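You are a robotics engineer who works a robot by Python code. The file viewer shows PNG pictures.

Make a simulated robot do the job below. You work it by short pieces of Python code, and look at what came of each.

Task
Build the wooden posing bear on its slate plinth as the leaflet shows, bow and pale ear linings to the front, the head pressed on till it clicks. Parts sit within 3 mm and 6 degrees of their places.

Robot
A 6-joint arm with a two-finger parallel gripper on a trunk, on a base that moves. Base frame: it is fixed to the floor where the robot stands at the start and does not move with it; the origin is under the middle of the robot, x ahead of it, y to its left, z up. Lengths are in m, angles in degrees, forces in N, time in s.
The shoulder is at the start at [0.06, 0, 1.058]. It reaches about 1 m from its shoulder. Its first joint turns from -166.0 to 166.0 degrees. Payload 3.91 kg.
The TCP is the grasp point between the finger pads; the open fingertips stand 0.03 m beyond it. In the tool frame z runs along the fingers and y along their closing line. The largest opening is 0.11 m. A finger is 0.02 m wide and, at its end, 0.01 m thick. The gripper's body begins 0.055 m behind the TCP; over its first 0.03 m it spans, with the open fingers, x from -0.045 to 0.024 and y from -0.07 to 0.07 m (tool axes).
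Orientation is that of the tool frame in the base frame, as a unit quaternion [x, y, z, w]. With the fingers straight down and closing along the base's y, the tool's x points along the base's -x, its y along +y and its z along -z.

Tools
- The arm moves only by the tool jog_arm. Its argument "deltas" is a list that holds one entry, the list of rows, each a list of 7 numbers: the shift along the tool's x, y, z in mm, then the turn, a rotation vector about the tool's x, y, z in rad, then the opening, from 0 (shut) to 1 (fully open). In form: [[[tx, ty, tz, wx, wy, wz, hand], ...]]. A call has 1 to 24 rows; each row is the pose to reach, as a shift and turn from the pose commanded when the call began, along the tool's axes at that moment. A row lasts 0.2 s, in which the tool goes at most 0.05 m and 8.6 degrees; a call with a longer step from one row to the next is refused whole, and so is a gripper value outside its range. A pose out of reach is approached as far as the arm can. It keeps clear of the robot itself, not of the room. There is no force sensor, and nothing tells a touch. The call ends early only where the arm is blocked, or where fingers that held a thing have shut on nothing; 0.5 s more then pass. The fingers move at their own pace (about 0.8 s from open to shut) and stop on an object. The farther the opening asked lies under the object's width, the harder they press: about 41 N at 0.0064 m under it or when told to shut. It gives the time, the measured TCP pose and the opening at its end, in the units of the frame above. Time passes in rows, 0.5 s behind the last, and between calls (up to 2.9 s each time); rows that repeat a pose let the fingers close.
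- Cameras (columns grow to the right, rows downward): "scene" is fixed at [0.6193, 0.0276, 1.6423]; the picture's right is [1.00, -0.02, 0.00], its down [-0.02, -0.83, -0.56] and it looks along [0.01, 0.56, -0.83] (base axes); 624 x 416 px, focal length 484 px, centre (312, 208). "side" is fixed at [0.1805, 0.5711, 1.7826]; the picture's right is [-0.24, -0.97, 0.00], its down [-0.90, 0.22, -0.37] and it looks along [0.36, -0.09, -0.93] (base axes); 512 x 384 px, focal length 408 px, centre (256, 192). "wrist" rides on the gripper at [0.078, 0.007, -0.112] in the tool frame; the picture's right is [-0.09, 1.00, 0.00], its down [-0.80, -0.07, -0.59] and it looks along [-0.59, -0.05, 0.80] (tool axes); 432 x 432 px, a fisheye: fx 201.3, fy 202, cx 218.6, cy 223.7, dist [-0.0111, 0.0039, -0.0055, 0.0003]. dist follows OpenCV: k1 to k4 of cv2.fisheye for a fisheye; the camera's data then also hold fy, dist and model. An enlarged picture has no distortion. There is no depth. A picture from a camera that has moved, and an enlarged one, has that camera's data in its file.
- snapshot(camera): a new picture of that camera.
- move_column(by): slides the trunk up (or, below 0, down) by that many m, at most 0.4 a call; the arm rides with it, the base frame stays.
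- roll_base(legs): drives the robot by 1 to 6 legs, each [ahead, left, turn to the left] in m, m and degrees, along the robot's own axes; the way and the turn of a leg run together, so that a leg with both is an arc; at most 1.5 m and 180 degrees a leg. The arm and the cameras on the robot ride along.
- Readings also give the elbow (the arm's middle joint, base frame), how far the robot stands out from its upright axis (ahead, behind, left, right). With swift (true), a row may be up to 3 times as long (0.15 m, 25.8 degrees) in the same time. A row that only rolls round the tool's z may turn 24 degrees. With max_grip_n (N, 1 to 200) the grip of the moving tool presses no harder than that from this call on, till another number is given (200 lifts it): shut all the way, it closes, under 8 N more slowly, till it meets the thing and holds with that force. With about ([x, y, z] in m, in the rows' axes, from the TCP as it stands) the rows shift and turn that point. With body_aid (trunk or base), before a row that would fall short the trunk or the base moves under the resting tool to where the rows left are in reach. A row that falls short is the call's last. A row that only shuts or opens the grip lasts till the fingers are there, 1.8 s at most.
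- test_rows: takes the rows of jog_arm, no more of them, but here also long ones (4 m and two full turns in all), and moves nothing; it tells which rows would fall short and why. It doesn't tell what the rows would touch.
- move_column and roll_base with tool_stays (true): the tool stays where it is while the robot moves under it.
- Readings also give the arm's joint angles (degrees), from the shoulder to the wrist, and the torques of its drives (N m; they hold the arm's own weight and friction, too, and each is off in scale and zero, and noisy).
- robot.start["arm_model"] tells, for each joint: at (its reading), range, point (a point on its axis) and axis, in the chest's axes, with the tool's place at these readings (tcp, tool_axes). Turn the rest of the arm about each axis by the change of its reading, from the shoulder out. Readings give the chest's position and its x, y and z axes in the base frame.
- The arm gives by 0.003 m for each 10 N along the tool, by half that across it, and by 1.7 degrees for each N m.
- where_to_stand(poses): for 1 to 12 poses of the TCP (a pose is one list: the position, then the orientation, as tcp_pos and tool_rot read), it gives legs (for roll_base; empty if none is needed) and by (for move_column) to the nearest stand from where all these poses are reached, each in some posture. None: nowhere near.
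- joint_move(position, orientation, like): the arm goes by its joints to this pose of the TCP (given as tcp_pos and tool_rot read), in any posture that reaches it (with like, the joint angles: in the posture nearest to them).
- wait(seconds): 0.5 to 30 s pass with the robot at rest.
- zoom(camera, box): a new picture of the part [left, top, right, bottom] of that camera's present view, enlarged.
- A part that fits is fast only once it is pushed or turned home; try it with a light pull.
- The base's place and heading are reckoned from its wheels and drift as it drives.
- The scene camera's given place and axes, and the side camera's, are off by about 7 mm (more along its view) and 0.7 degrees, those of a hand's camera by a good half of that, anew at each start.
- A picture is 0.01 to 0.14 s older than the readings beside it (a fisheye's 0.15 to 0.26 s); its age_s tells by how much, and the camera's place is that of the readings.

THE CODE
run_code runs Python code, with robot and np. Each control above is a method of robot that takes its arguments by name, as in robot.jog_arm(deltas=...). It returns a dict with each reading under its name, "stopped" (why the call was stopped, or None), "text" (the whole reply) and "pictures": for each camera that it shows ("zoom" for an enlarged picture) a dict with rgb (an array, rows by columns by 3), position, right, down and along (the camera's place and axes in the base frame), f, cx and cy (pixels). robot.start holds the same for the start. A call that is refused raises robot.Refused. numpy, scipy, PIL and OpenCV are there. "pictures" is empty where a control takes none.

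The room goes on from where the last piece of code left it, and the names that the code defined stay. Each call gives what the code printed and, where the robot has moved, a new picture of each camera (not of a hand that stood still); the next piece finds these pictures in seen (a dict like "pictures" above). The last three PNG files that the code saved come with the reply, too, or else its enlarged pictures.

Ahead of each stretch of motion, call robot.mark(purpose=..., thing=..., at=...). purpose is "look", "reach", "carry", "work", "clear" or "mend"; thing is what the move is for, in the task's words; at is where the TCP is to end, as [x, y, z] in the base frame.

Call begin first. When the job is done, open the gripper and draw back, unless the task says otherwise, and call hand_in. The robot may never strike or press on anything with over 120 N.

Request:
begin()

```text
The code runs in /workdir/runs/start0.
clock: 0.0
tcp_pos: [0.4754, 0.2085, 1.1709]
tool_rot: [0.0, 1.0, 0.0, 0.0]
width: 0.1099
joint angles: [-34.6, 21.3, 0.0, 76.9, 0.0, 81.8, 34.6]
joint torques: [-0.09, -19.51, 1.06, -11.89, -0.88, -0.12, 0.19]
elbow: [0.1511, 0.0616, 1.4784]
trunk travel left (down, up): [-0.473, 0.067]
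robot x, y, heading: [0.0015, -0.0015, -0.1]
stands out: [0.525, 0.28, 0.311, 0.28]
chest position: [0.0008, 0.0006, 1.0583]
chest axes: [[1.0, 0.0, -0.0007], [0.0, 1.0, -0.0007], [0.0007, 0.0007, 1.0]]
at 0 s; pictures: scene, wrist, side
```

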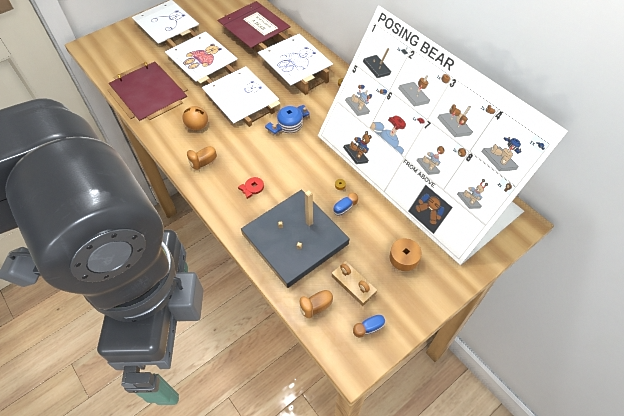

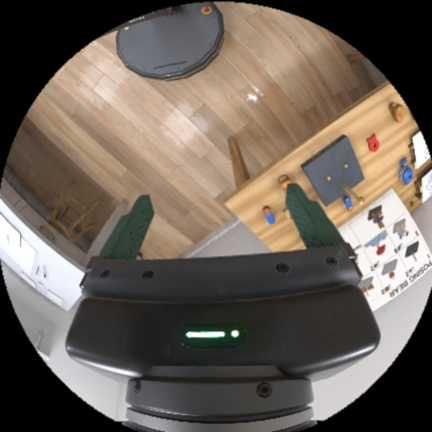

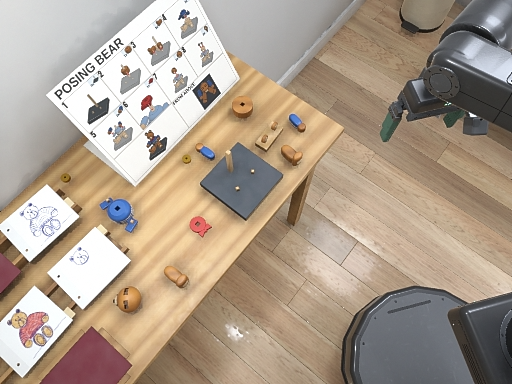

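```python
print(robot.start.keys())
print(robot.start['text'])
print(robot.start['arm_model'])
r1=robot.zoom(camera='scene', box=[310,0,580,270])
for k,v in r1['pictures']['zoom'].items():
    print(k, v.shape if k=='rgb' else v)
r2=robot.zoom(camera='side', box=[40,0,245,190])
```

```text
dict_keys(['stopped', 'text', 'clock', 'tcp_pos', 'tool_rot', 'width', 'joint angles', 'joint torques', 'elbow', 'trunk travel left (down, up)', 'robot x, y, heading', 'stands out', 'chest position', 'chest axes', 'pictures', 'arm_model'])
clock: 0.0
tcp_pos: [0.4754, 0.2085, 1.1709]
tool_rot: [0.0, 1.0, 0.0, 0.0]
width: 0.1099
joint angles: [-34.6, 21.3, 0.0, 76.9, 0.0, 81.8, 34.6]
joint torques: [-0.09, -19.51, 1.06, -11.89, -0.88, -0.12, 0.19]
elbow: [0.1511, 0.0616, 1.4784]
trunk travel left (down, up): [-0.473, 0.067]
robot x, y, heading: [0.0015, -0.0015, -0.1]
stands out: [0.525, 0.28, 0.311, 0.28]
chest position: [0.0008, 0.0006, 1.0583]
chest axes: [[1.0, 0.0, -0.0007], [0.0, 1.0, -0.0007], [0.0007, 0.0007, 1.0]]
{'at': [-34.58, 21.27, 0.0, 76.88, 0.0, 81.85, 34.59], 'range': [[-164.0, 164.0], [-84.0, 118.0], [0.0, 0.0], [2.0, 152.0], [-164.0, 164.0], [-115.0, 115.0], [-172.0, 172.0]], 'point': [[0.0594, -0.0006, -0.1798], [0.0593, -0.0008, 0.0002], [0.0978, 0.0257, 0.1204], [0.1491, 0.061, 0.4191], [0.2372, 0.1218, 0.3534], [0.4737, 0.2057, 0.3189], [0.4738, 0.2057, 0.2489]], 'axis': [[0.0007, 0.0007, -1.0], [-0.5675, 0.8234, 0.0002], [0.0, 0.0, 0.0], [-0.5675, 0.8234, 0.0002], [0.8152, 0.5619, -0.1409], [-0.5675, 0.8234, 0.0001], [0.0006, 0.0006, -1.0]], 'slides': [False, False, False, False, False, False, False], 'tcp': [0.4738, 0.2058, 0.1139], 'tool_axes': [[-1.0, 0.0002, -0.0006], [0.0002, 1.0, 0.0006], [0.0006, 0.0006, -1.0]]}
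position [0.6193 0.0276 1.6423]
right [ 0.9997 -0.0229  0.    ]
down [-0.019  -0.8293 -0.5585]
along [ 0.0128  0.5584 -0.8295]
f 744.9
cx 143.3
cy 320.5
age_s 0.098
rgb (416, 624, 3)
at 0 s; pictures: 002_zoom.png, 003_zoom.png
```

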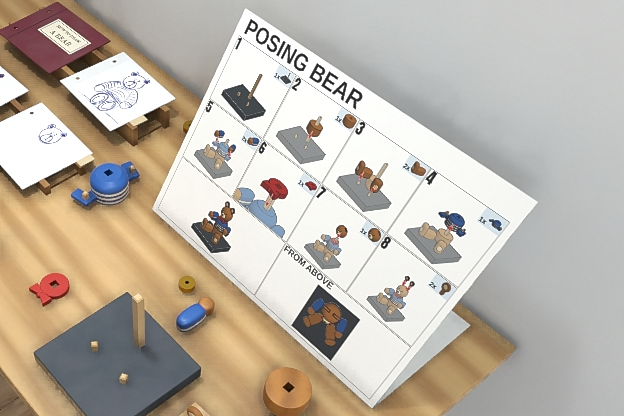

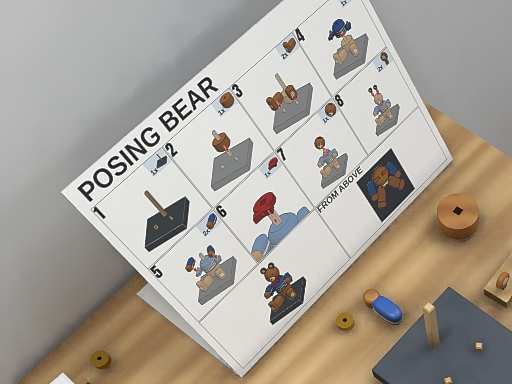

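```python
import cv2
from PIL import Image
def Z(cam, cx, cy, w=None, save=None):
    W,H={'scene':(624,416),'side':(512,384),'wrist':(432,432)}[cam]
    if w is None: w=W/6
    h=w*H/W
    r=robot.zoom(camera=cam, box=[cx-w/2,cy-h/2,cx+w/2,cy+h/2])
    p=r['pictures']['zoom']
    return p
def show(ps,name,cols=2,scale=1.5):
    ims=[cv2.resize(p['rgb'] if isinstance(p,dict) else p,None,fx=scale,fy=scale,interpolation=cv2.INTER_CUBIC) for p in ps]
    h=max(i.shape[0] for i in ims); w=max(i.shape[1] for i in ims)
    rows=(len(ims)+cols-1)//cols
    out=np.zeros((rows*h,min(cols,len(ims))*w,3),np.uint8)
    for k,i in enumerate(ims):
        out[(k//cols)*h:(k//cols)*h+i.shape[0],(k%cols)*w:(k%cols)*w+i.shape[1]]=i
    Image.fromarray(out).save(name)
ps=[Z('scene',385,62),Z('scene',422,88),Z('scene',462,118),Z('scene',510,152)]
show(ps,'a.png')
ps=[Z('scene',363,100),Z('scene',395,130),Z('scene',437,160),Z('scene',480,192)]
show(ps,'b.png')
ps=[Z('scene',357,148),Z('scene',430,208),Z('side',155,146),Z('side',206,93)]
show(ps,'c.png')
```

```text
at 0 s; pictures: a.png, b.png, c.png
```

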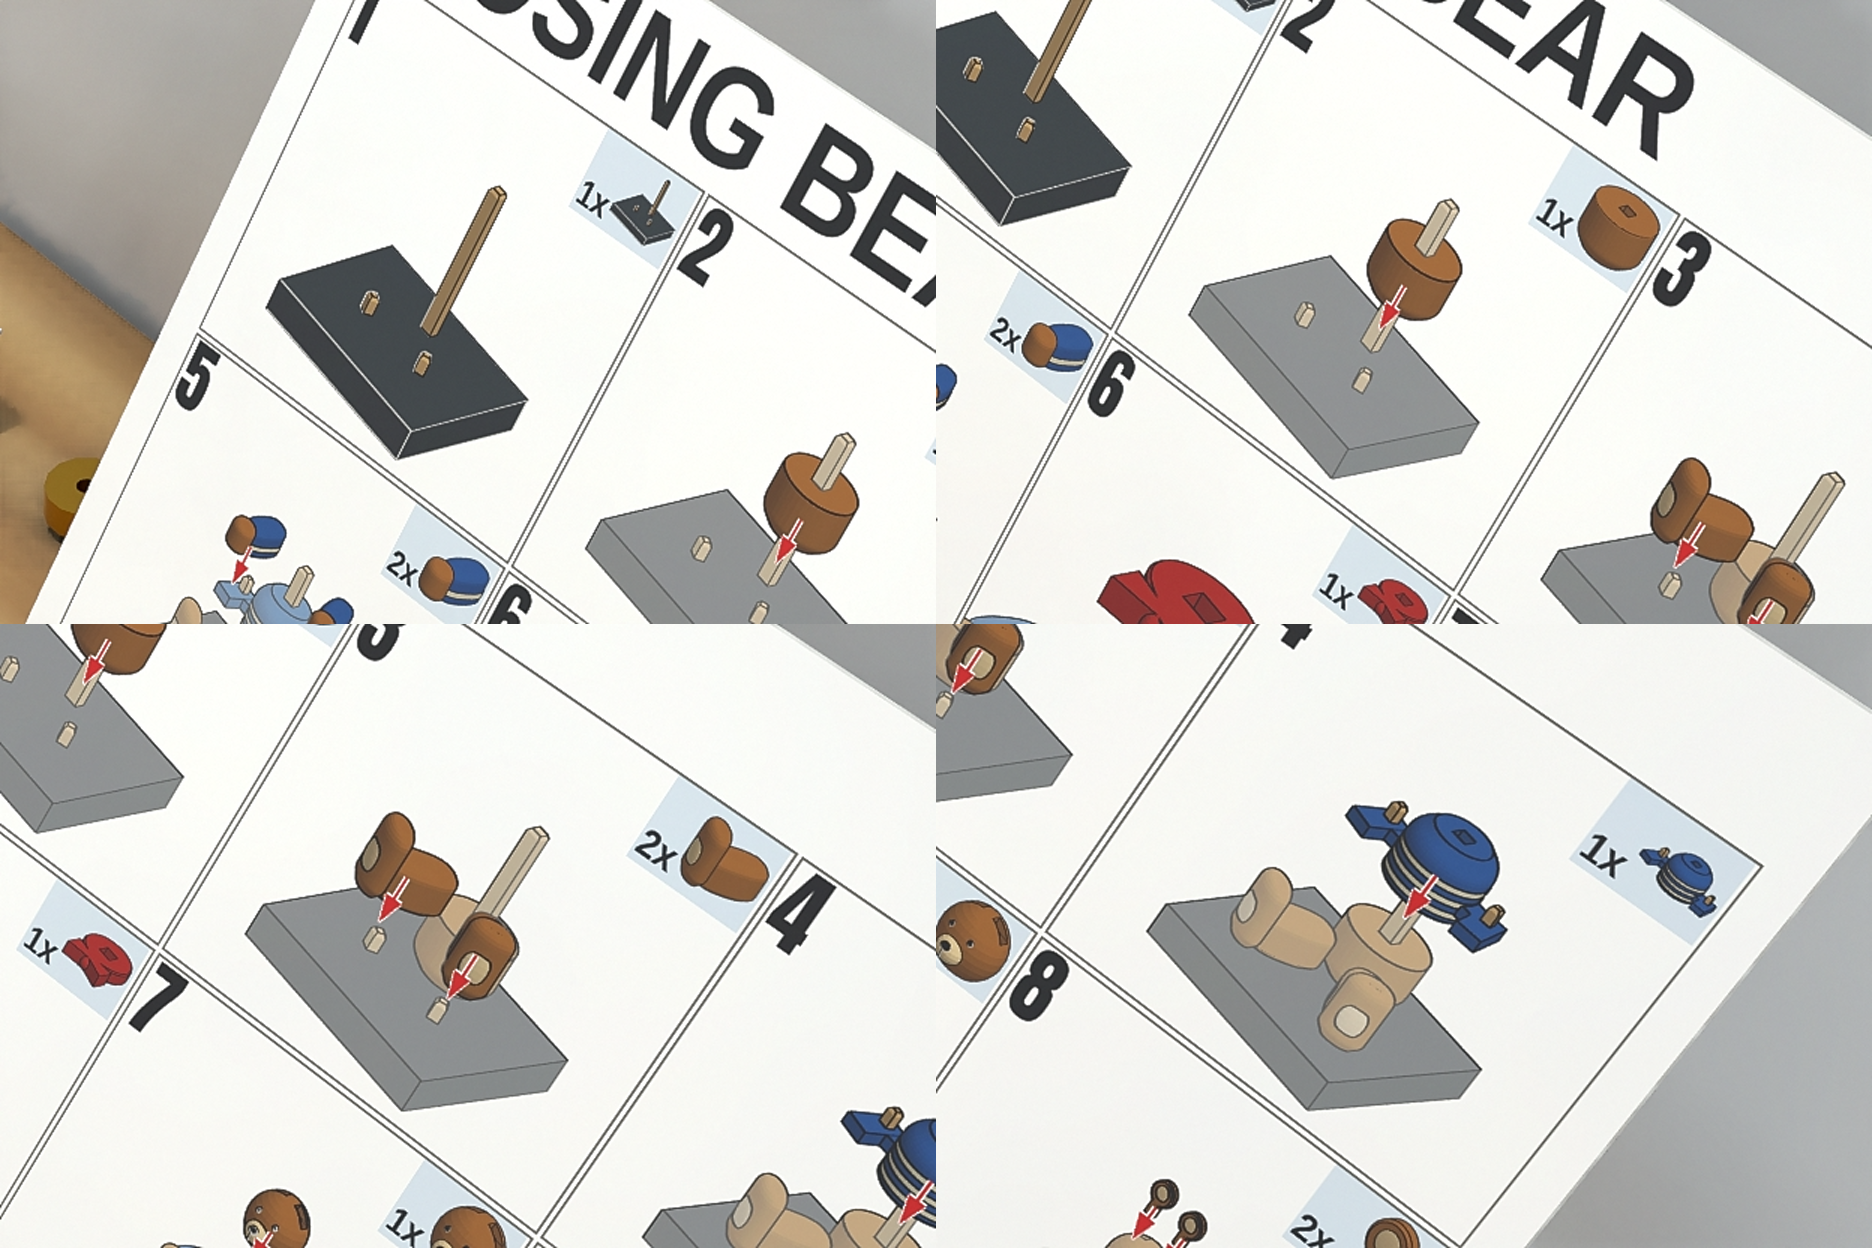

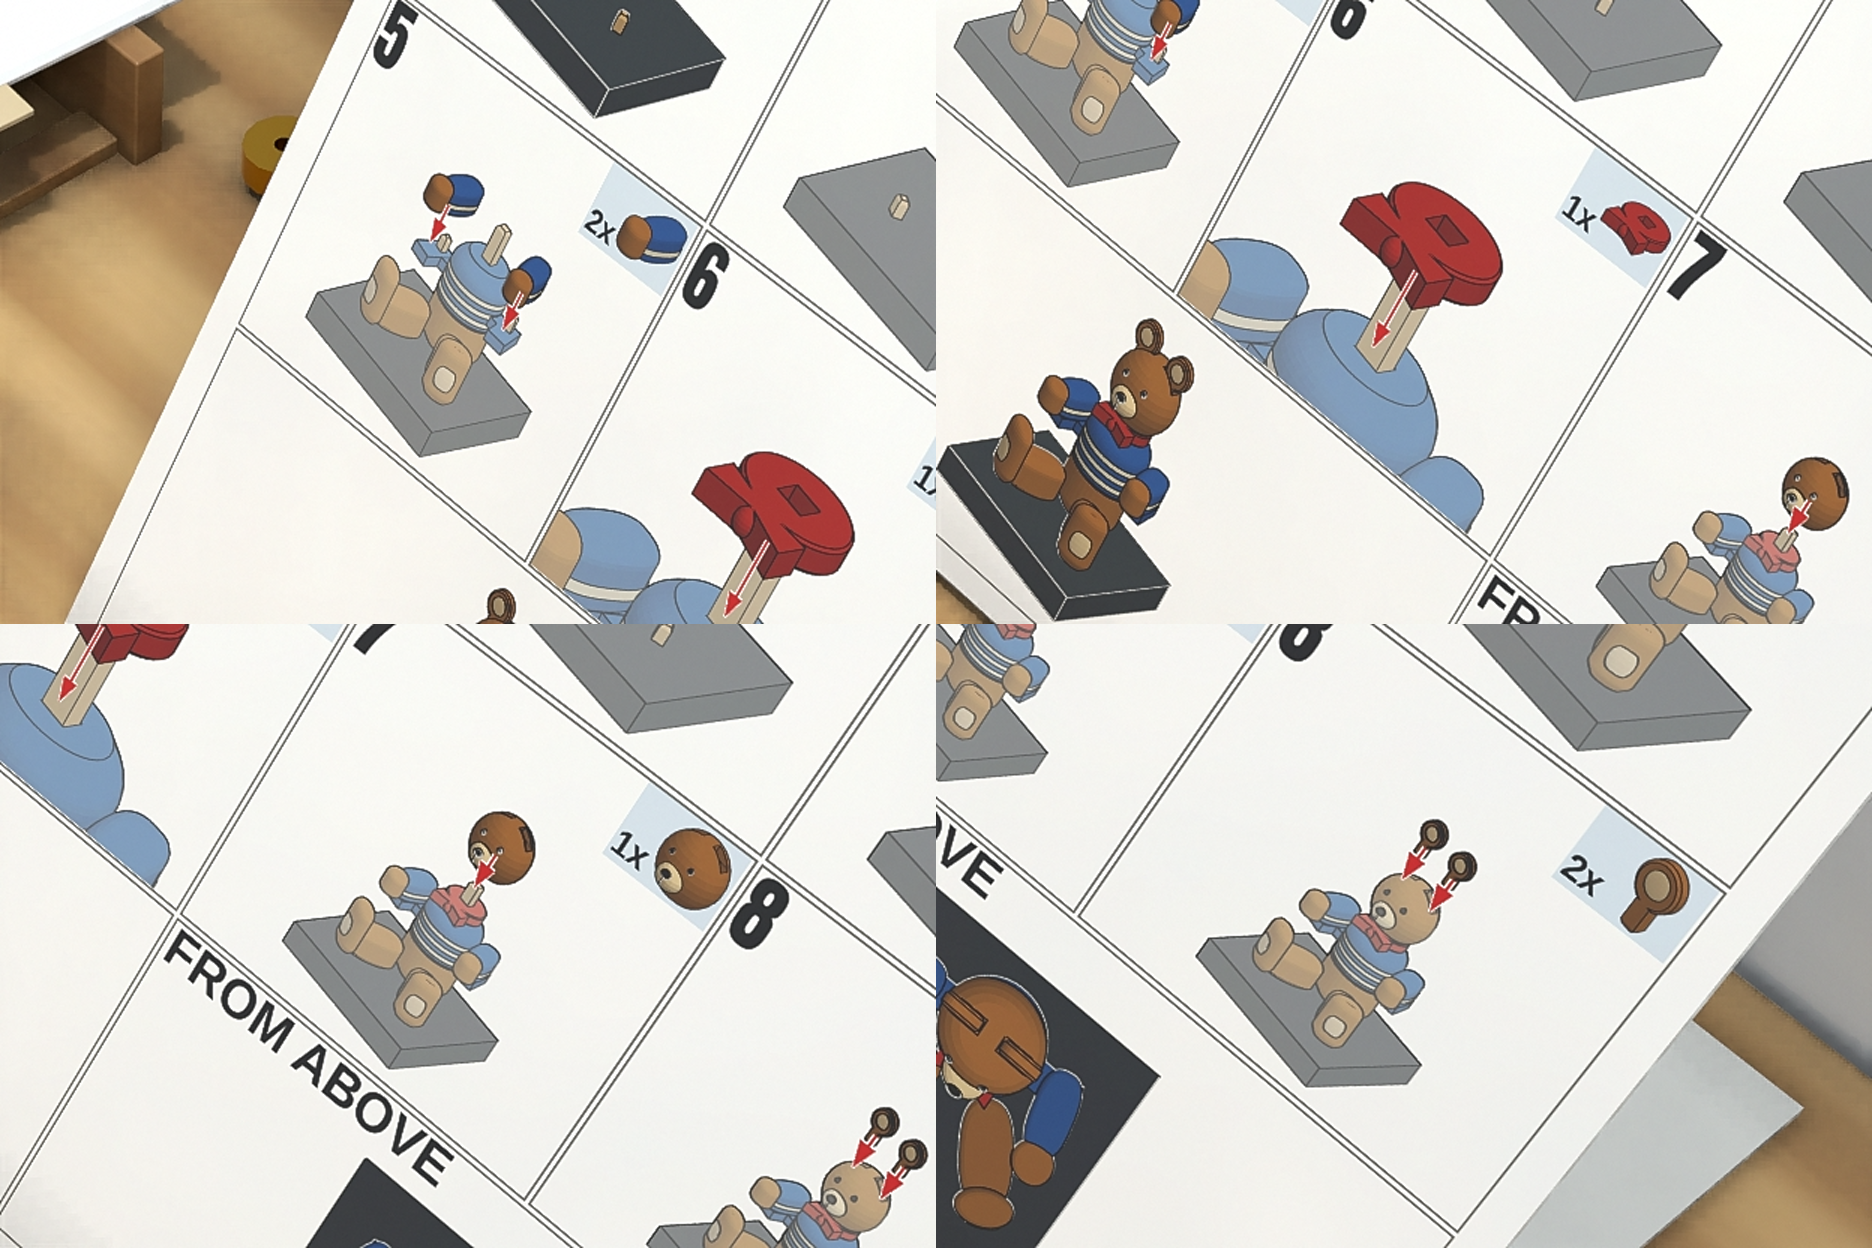

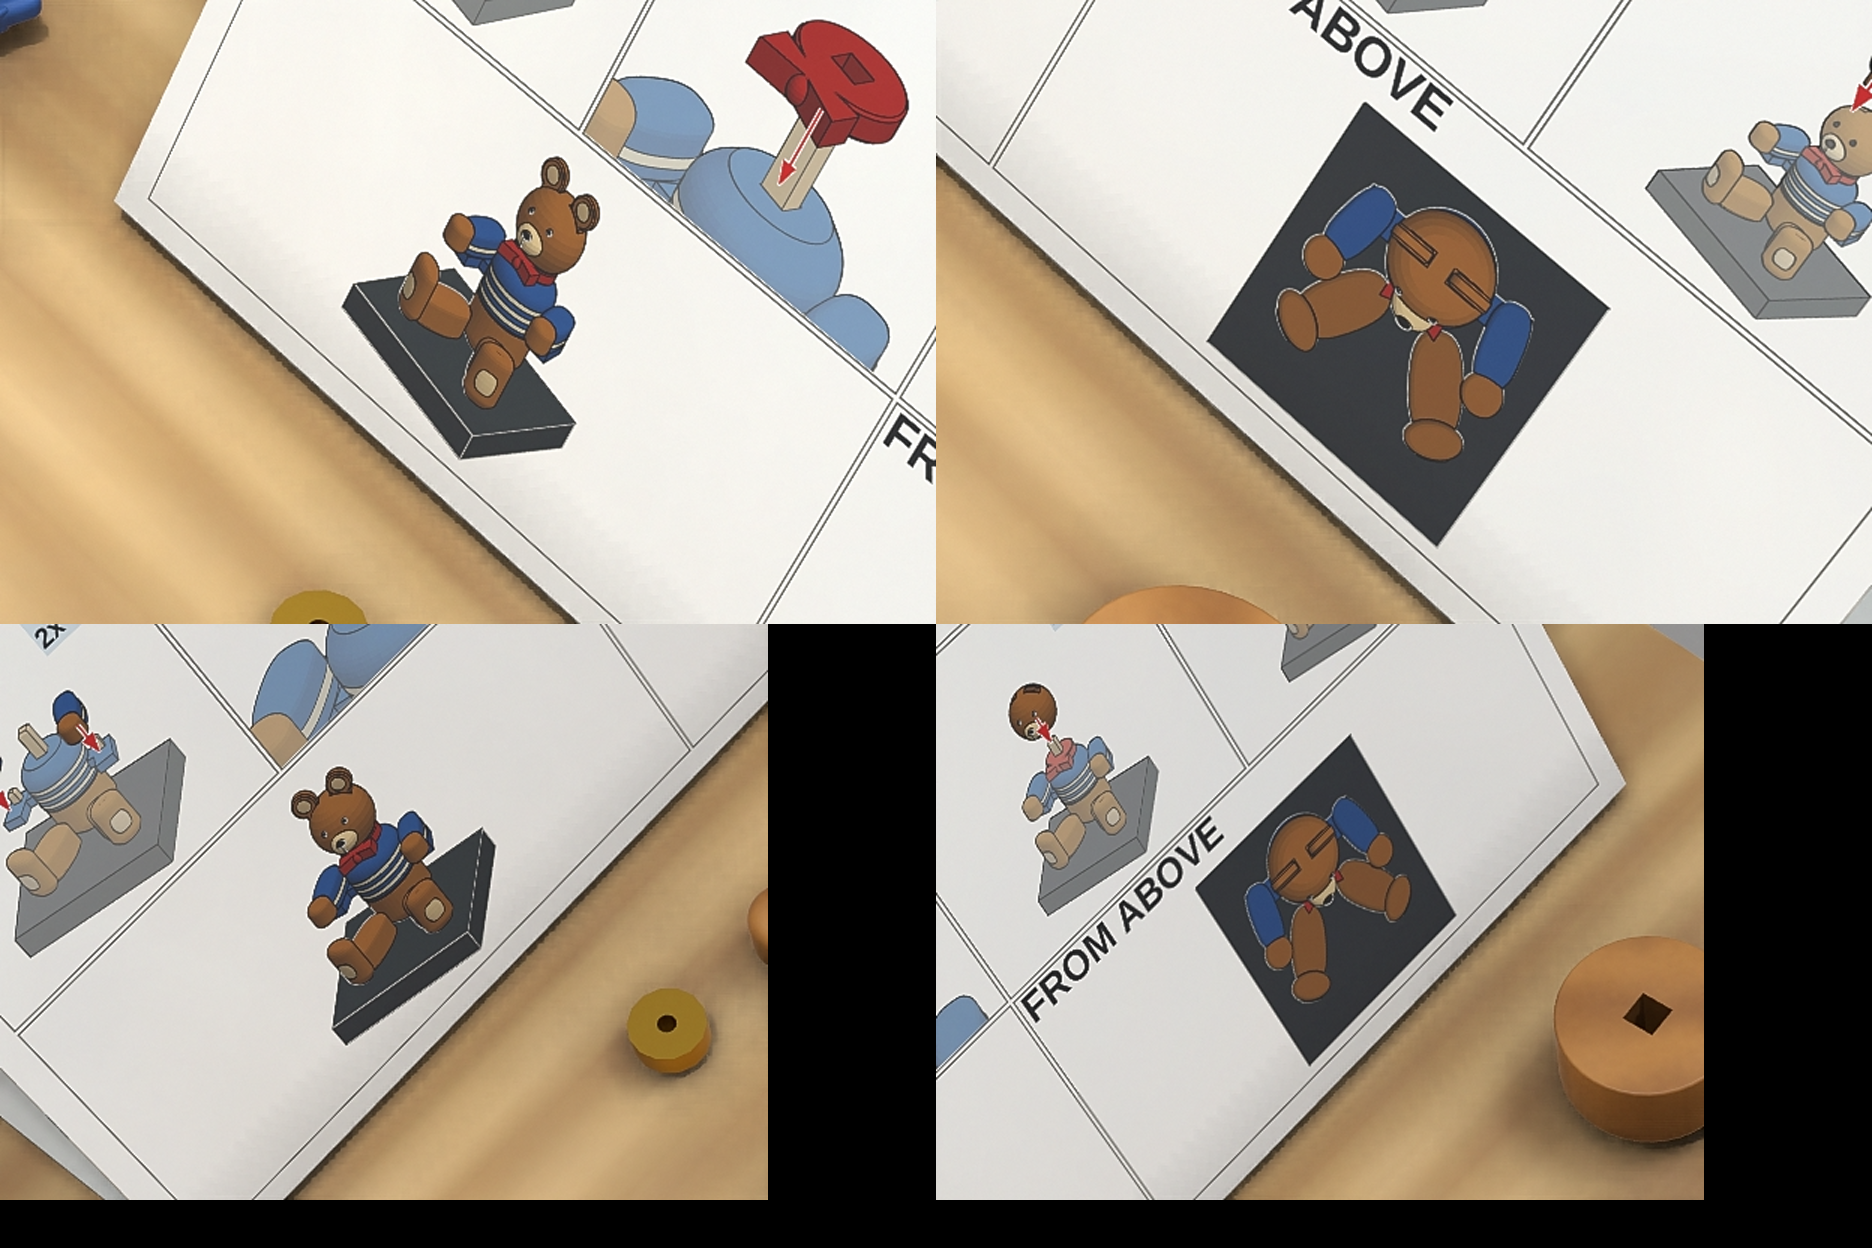

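```python
S={}
S['pl']=Z('scene',296,238,150)
S['post']=Z('scene',300,220)
S['hips']=Z('scene',405,255)
S['ears']=Z('scene',345,290)
S['armR']=Z('scene',355,315)
S['armL']=Z('scene',340,198)
S['bow']=Z('scene',251,187)
S['leg2']=Z('scene',200,140)
S['torso']=Z('scene',288,120)
D={}
D['pl']=Z('side',241,180,120)
D['post']=Z('side',238,170)
D['hips']=Z('side',250,115)
D['ears']=Z('side',281,138)
D['armL']=Z('side',200,152)
D['bow']=Z('side',200,226)
D['leg2']=Z('side',152,288)
D['torso']=Z('side',120,213)
show([S['pl'],D['pl'],S['post'],D['post']],'a.png')
show([S['hips'],D['hips'],S['ears'],D['ears']],'b.png')
show([S['leg2'],D['leg2'],S['torso'],D['torso']],'c.png')
```

```text
at 0 s; pictures: a.png, b.png, c.png
```

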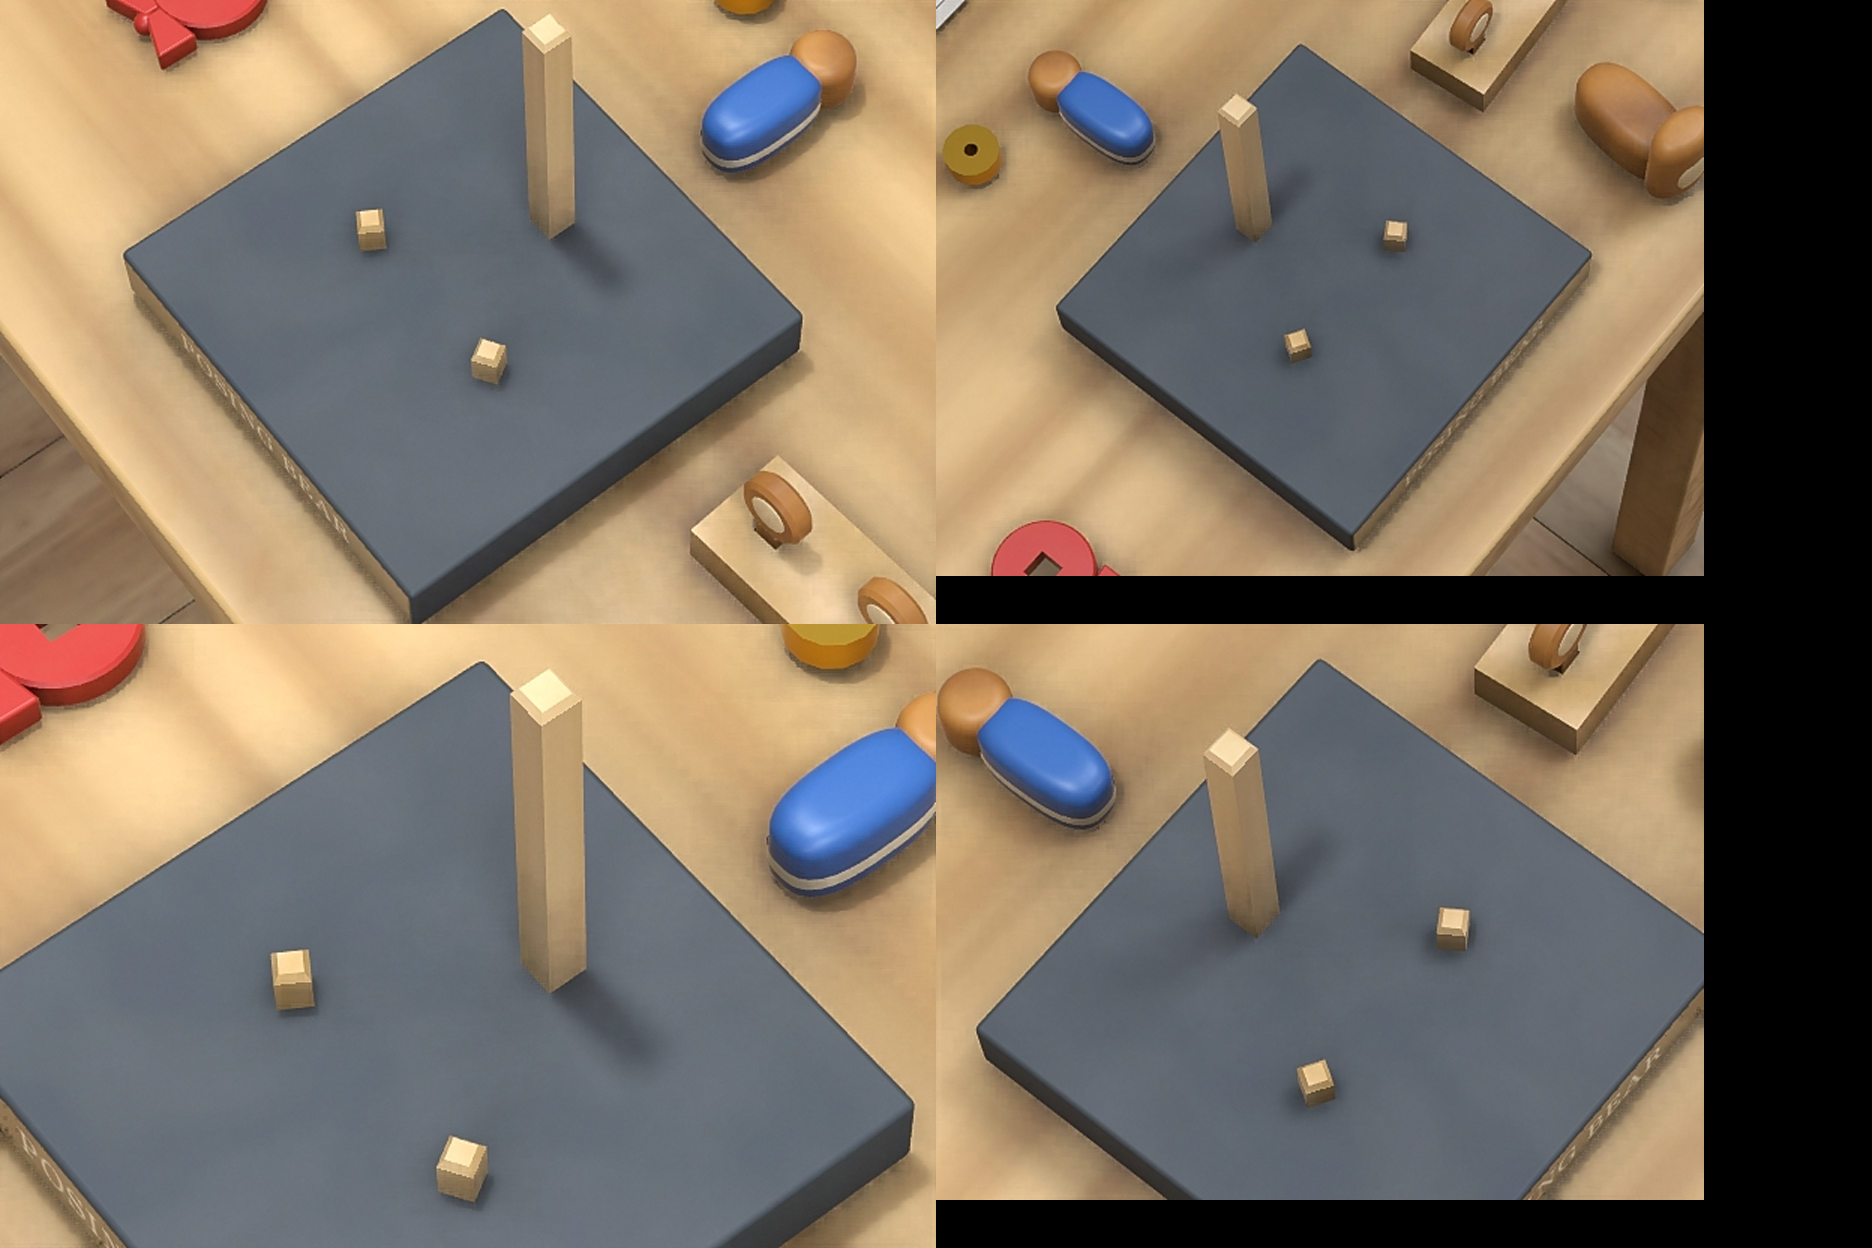

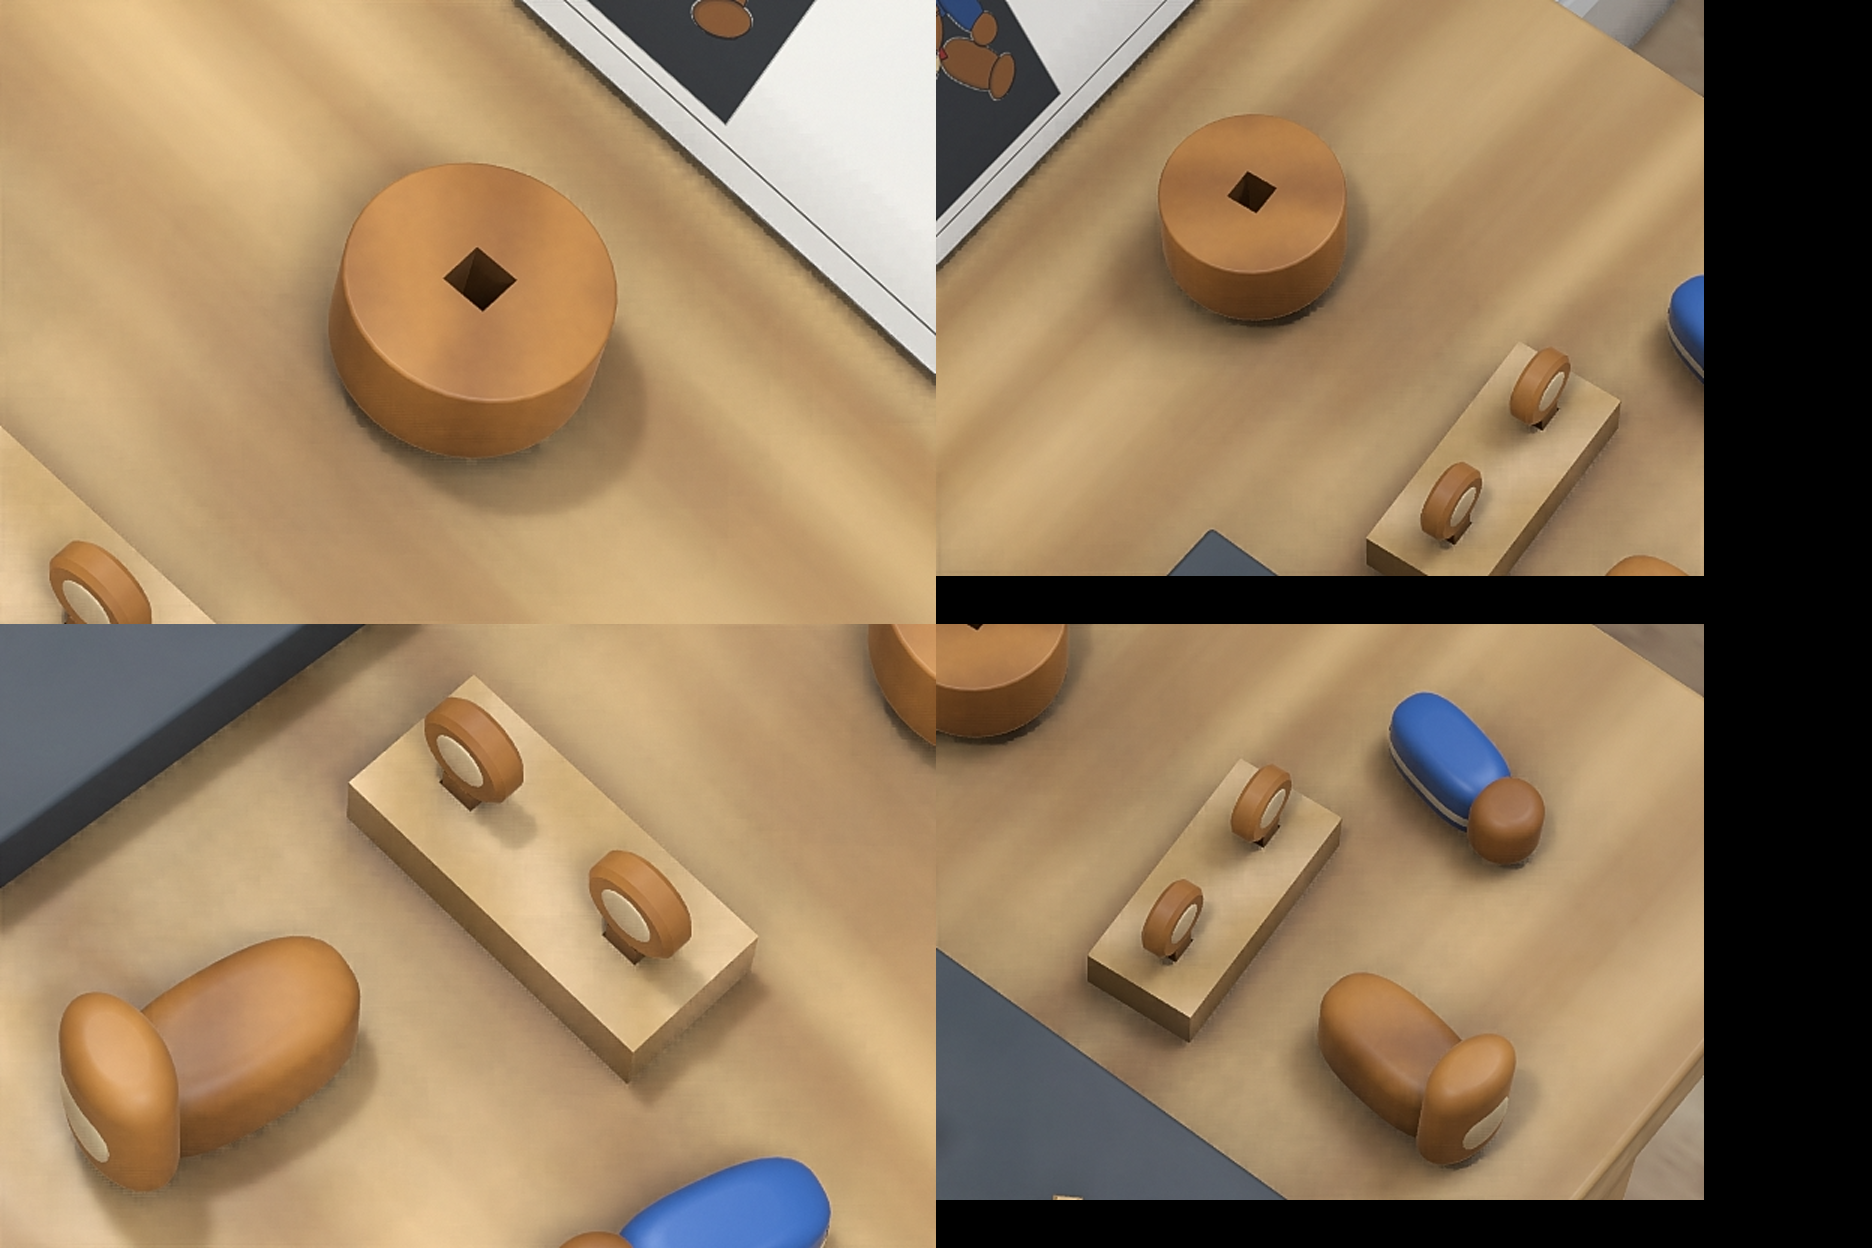

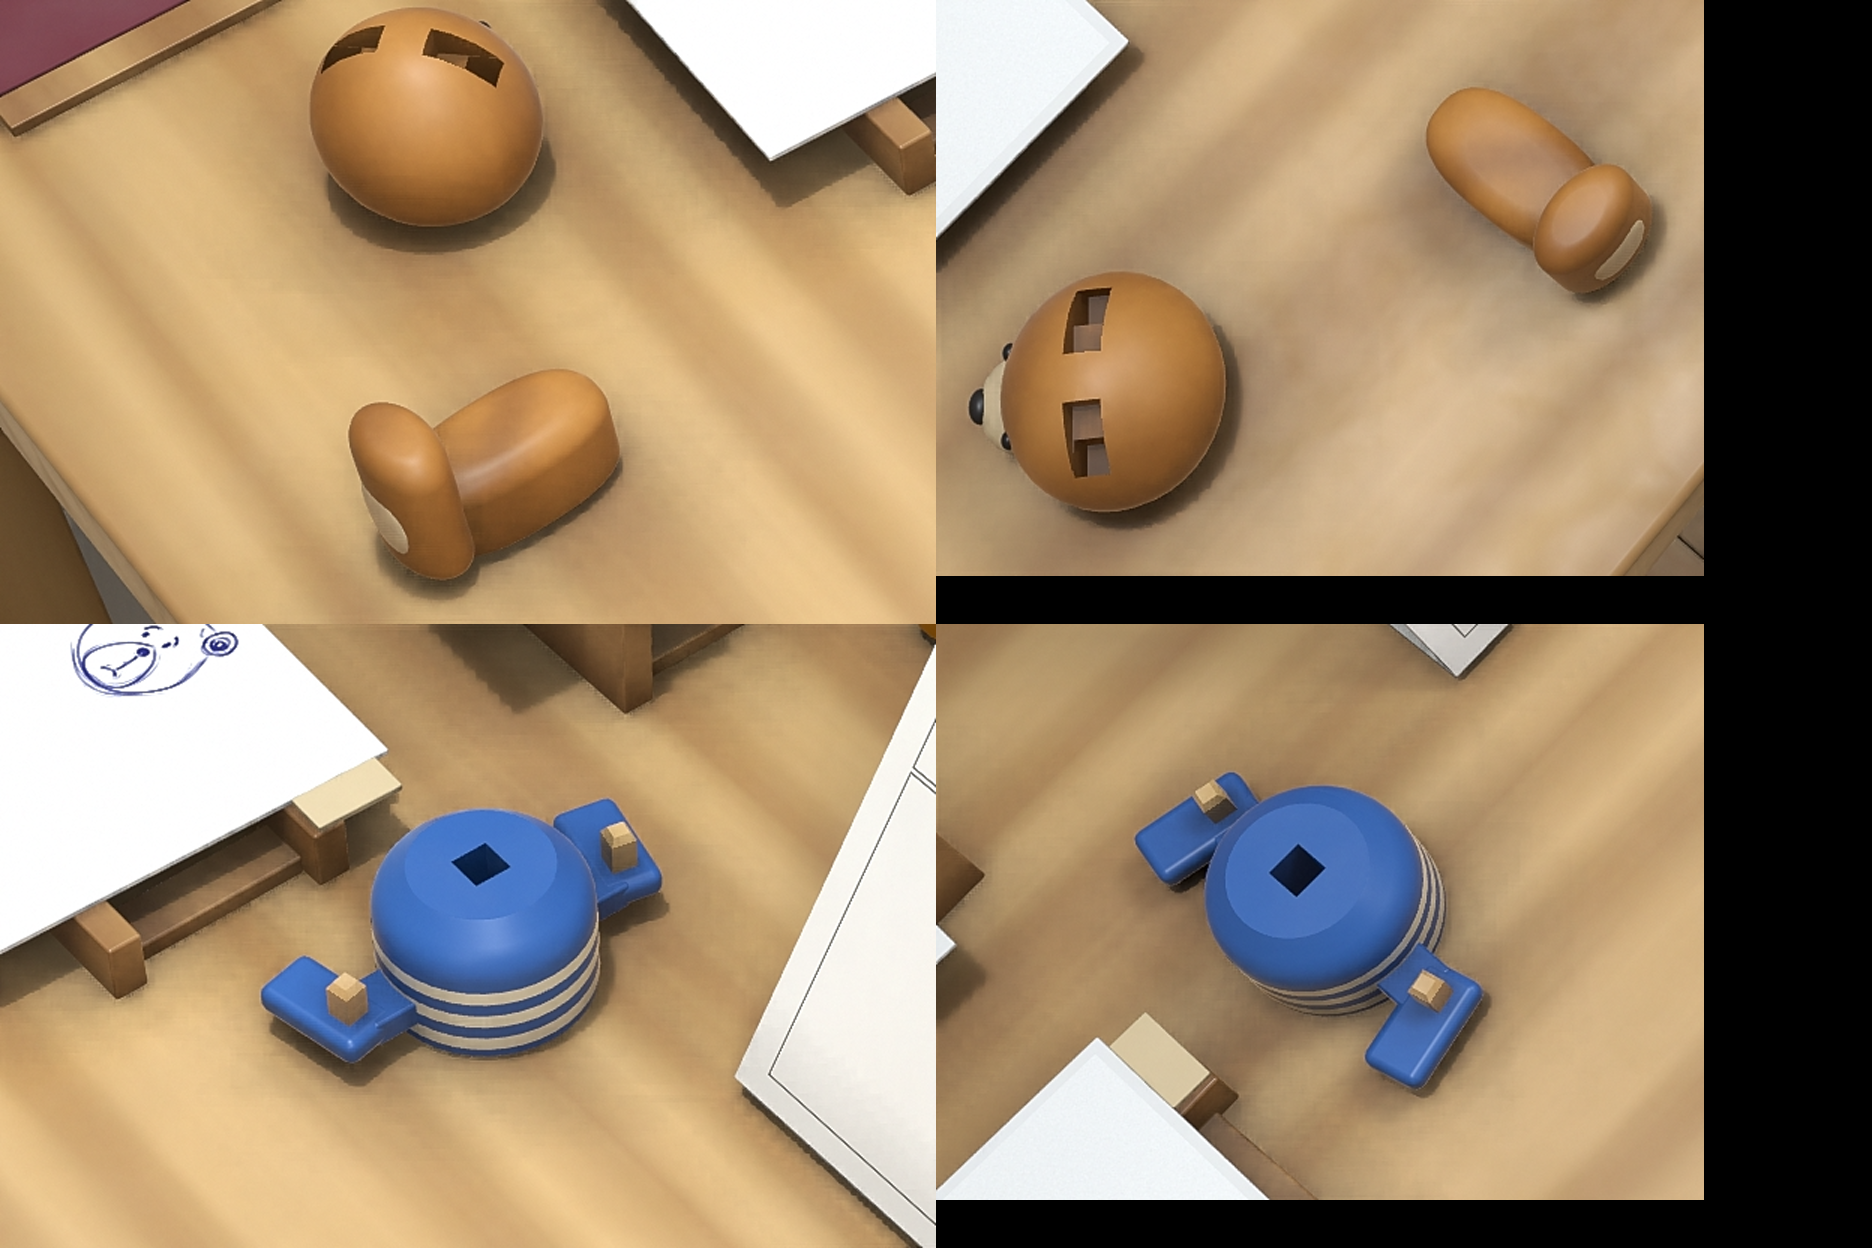

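```python
show([S['armL'],D['armL'],S['bow'],D['bow']],'a.png')
S['armR']=Z('scene',365,320)
S['head']=Z('scene',195,120)
D['head']=Z('side',128,299)
show([S['armR'],D['ears'],S['head'],D['head']],'b.png')
Wz=Z('wrist',335,175,140)
print({k:v for k,v in Wz.items() if k!='rgb'})
S['grip']=Z('scene',150,360,150)
D['grip']=Z('side',425,110,130)
show([Wz,S['grip'],D['grip']],'c.png')
for c in robot.start['pictures']:
    print(c,{k:v for k,v in robot.start['pictures'][c].items() if k!='rgb'})
print({k:v for k,v in S['post'].items() if k!='rgb'})
print({k:v for k,v in D['post'].items() if k!='rgb'})
```

```text
{'position': array([0.3967, 0.2151, 1.2821]), 'right': array([ 8.670e-02,  9.962e-01, -9.000e-04]), 'down': array([ 0.8011, -0.0691,  0.5946]), 'along': array([ 0.5923, -0.0522, -0.8041]), 'f': 289.4, 'cx': -68.3, 'cy': 351.9, 'age_s': 0.189}
scene {'position': array([0.6193, 0.0276, 1.6423]), 'right': array([ 0.9997, -0.0229,  0.    ]), 'down': array([-0.019 , -0.8293, -0.5585]), 'along': array([ 0.0128,  0.5584, -0.8295]), 'f': 483.5, 'cx': 312.0, 'cy': 208.0, 'age_s': 0.098}
wrist {'position': array([0.3967, 0.2151, 1.2821]), 'right': array([ 8.670e-02,  9.962e-01, -9.000e-04]), 'down': array([ 0.8011, -0.0691,  0.5946]), 'along': array([ 0.5923, -0.0522, -0.8041]), 'f': 201.3, 'cx': 218.6, 'cy': 223.7, 'fy': 202.0, 'dist': array([-0.0111,  0.0039, -0.0055,  0.0003]), 'model': 'fisheye', 'age_s': 0.189}
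side {'position': array([0.1805, 0.5711, 1.7826]), 'right': array([-0.2367, -0.9716,  0.    ]), 'down': array([-0.9027,  0.2199, -0.3699]), 'along': array([ 0.3594, -0.0875, -0.9291]), 'f': 408.4, 'cx': 256.0, 'cy': 192.0, 'age_s': 0.12}
{'position': array([0.6193, 0.0276, 1.6423]), 'right': array([ 0.9997, -0.0229,  0.    ]), 'down': array([-0.019 , -0.8293, -0.5585]), 'along': array([ 0.0128,  0.5584, -0.8295]), 'f': 2898.0, 'cx': 383.9, 'cy': 136.1, 'age_s': 0.098}
{'position': array([0.1805, 0.5711, 1.7826]), 'right': array([-0.2367, -0.9716,  0.    ]), 'down': array([-0.9027,  0.2199, -0.3699]), 'along': array([ 0.3594, -0.0875, -0.9291]), 'f': 2448.3, 'cx': 363.9, 'cy': 323.9, 'age_s': 0.12}
at 0 s; pictures: a.png, b.png, c.png
```

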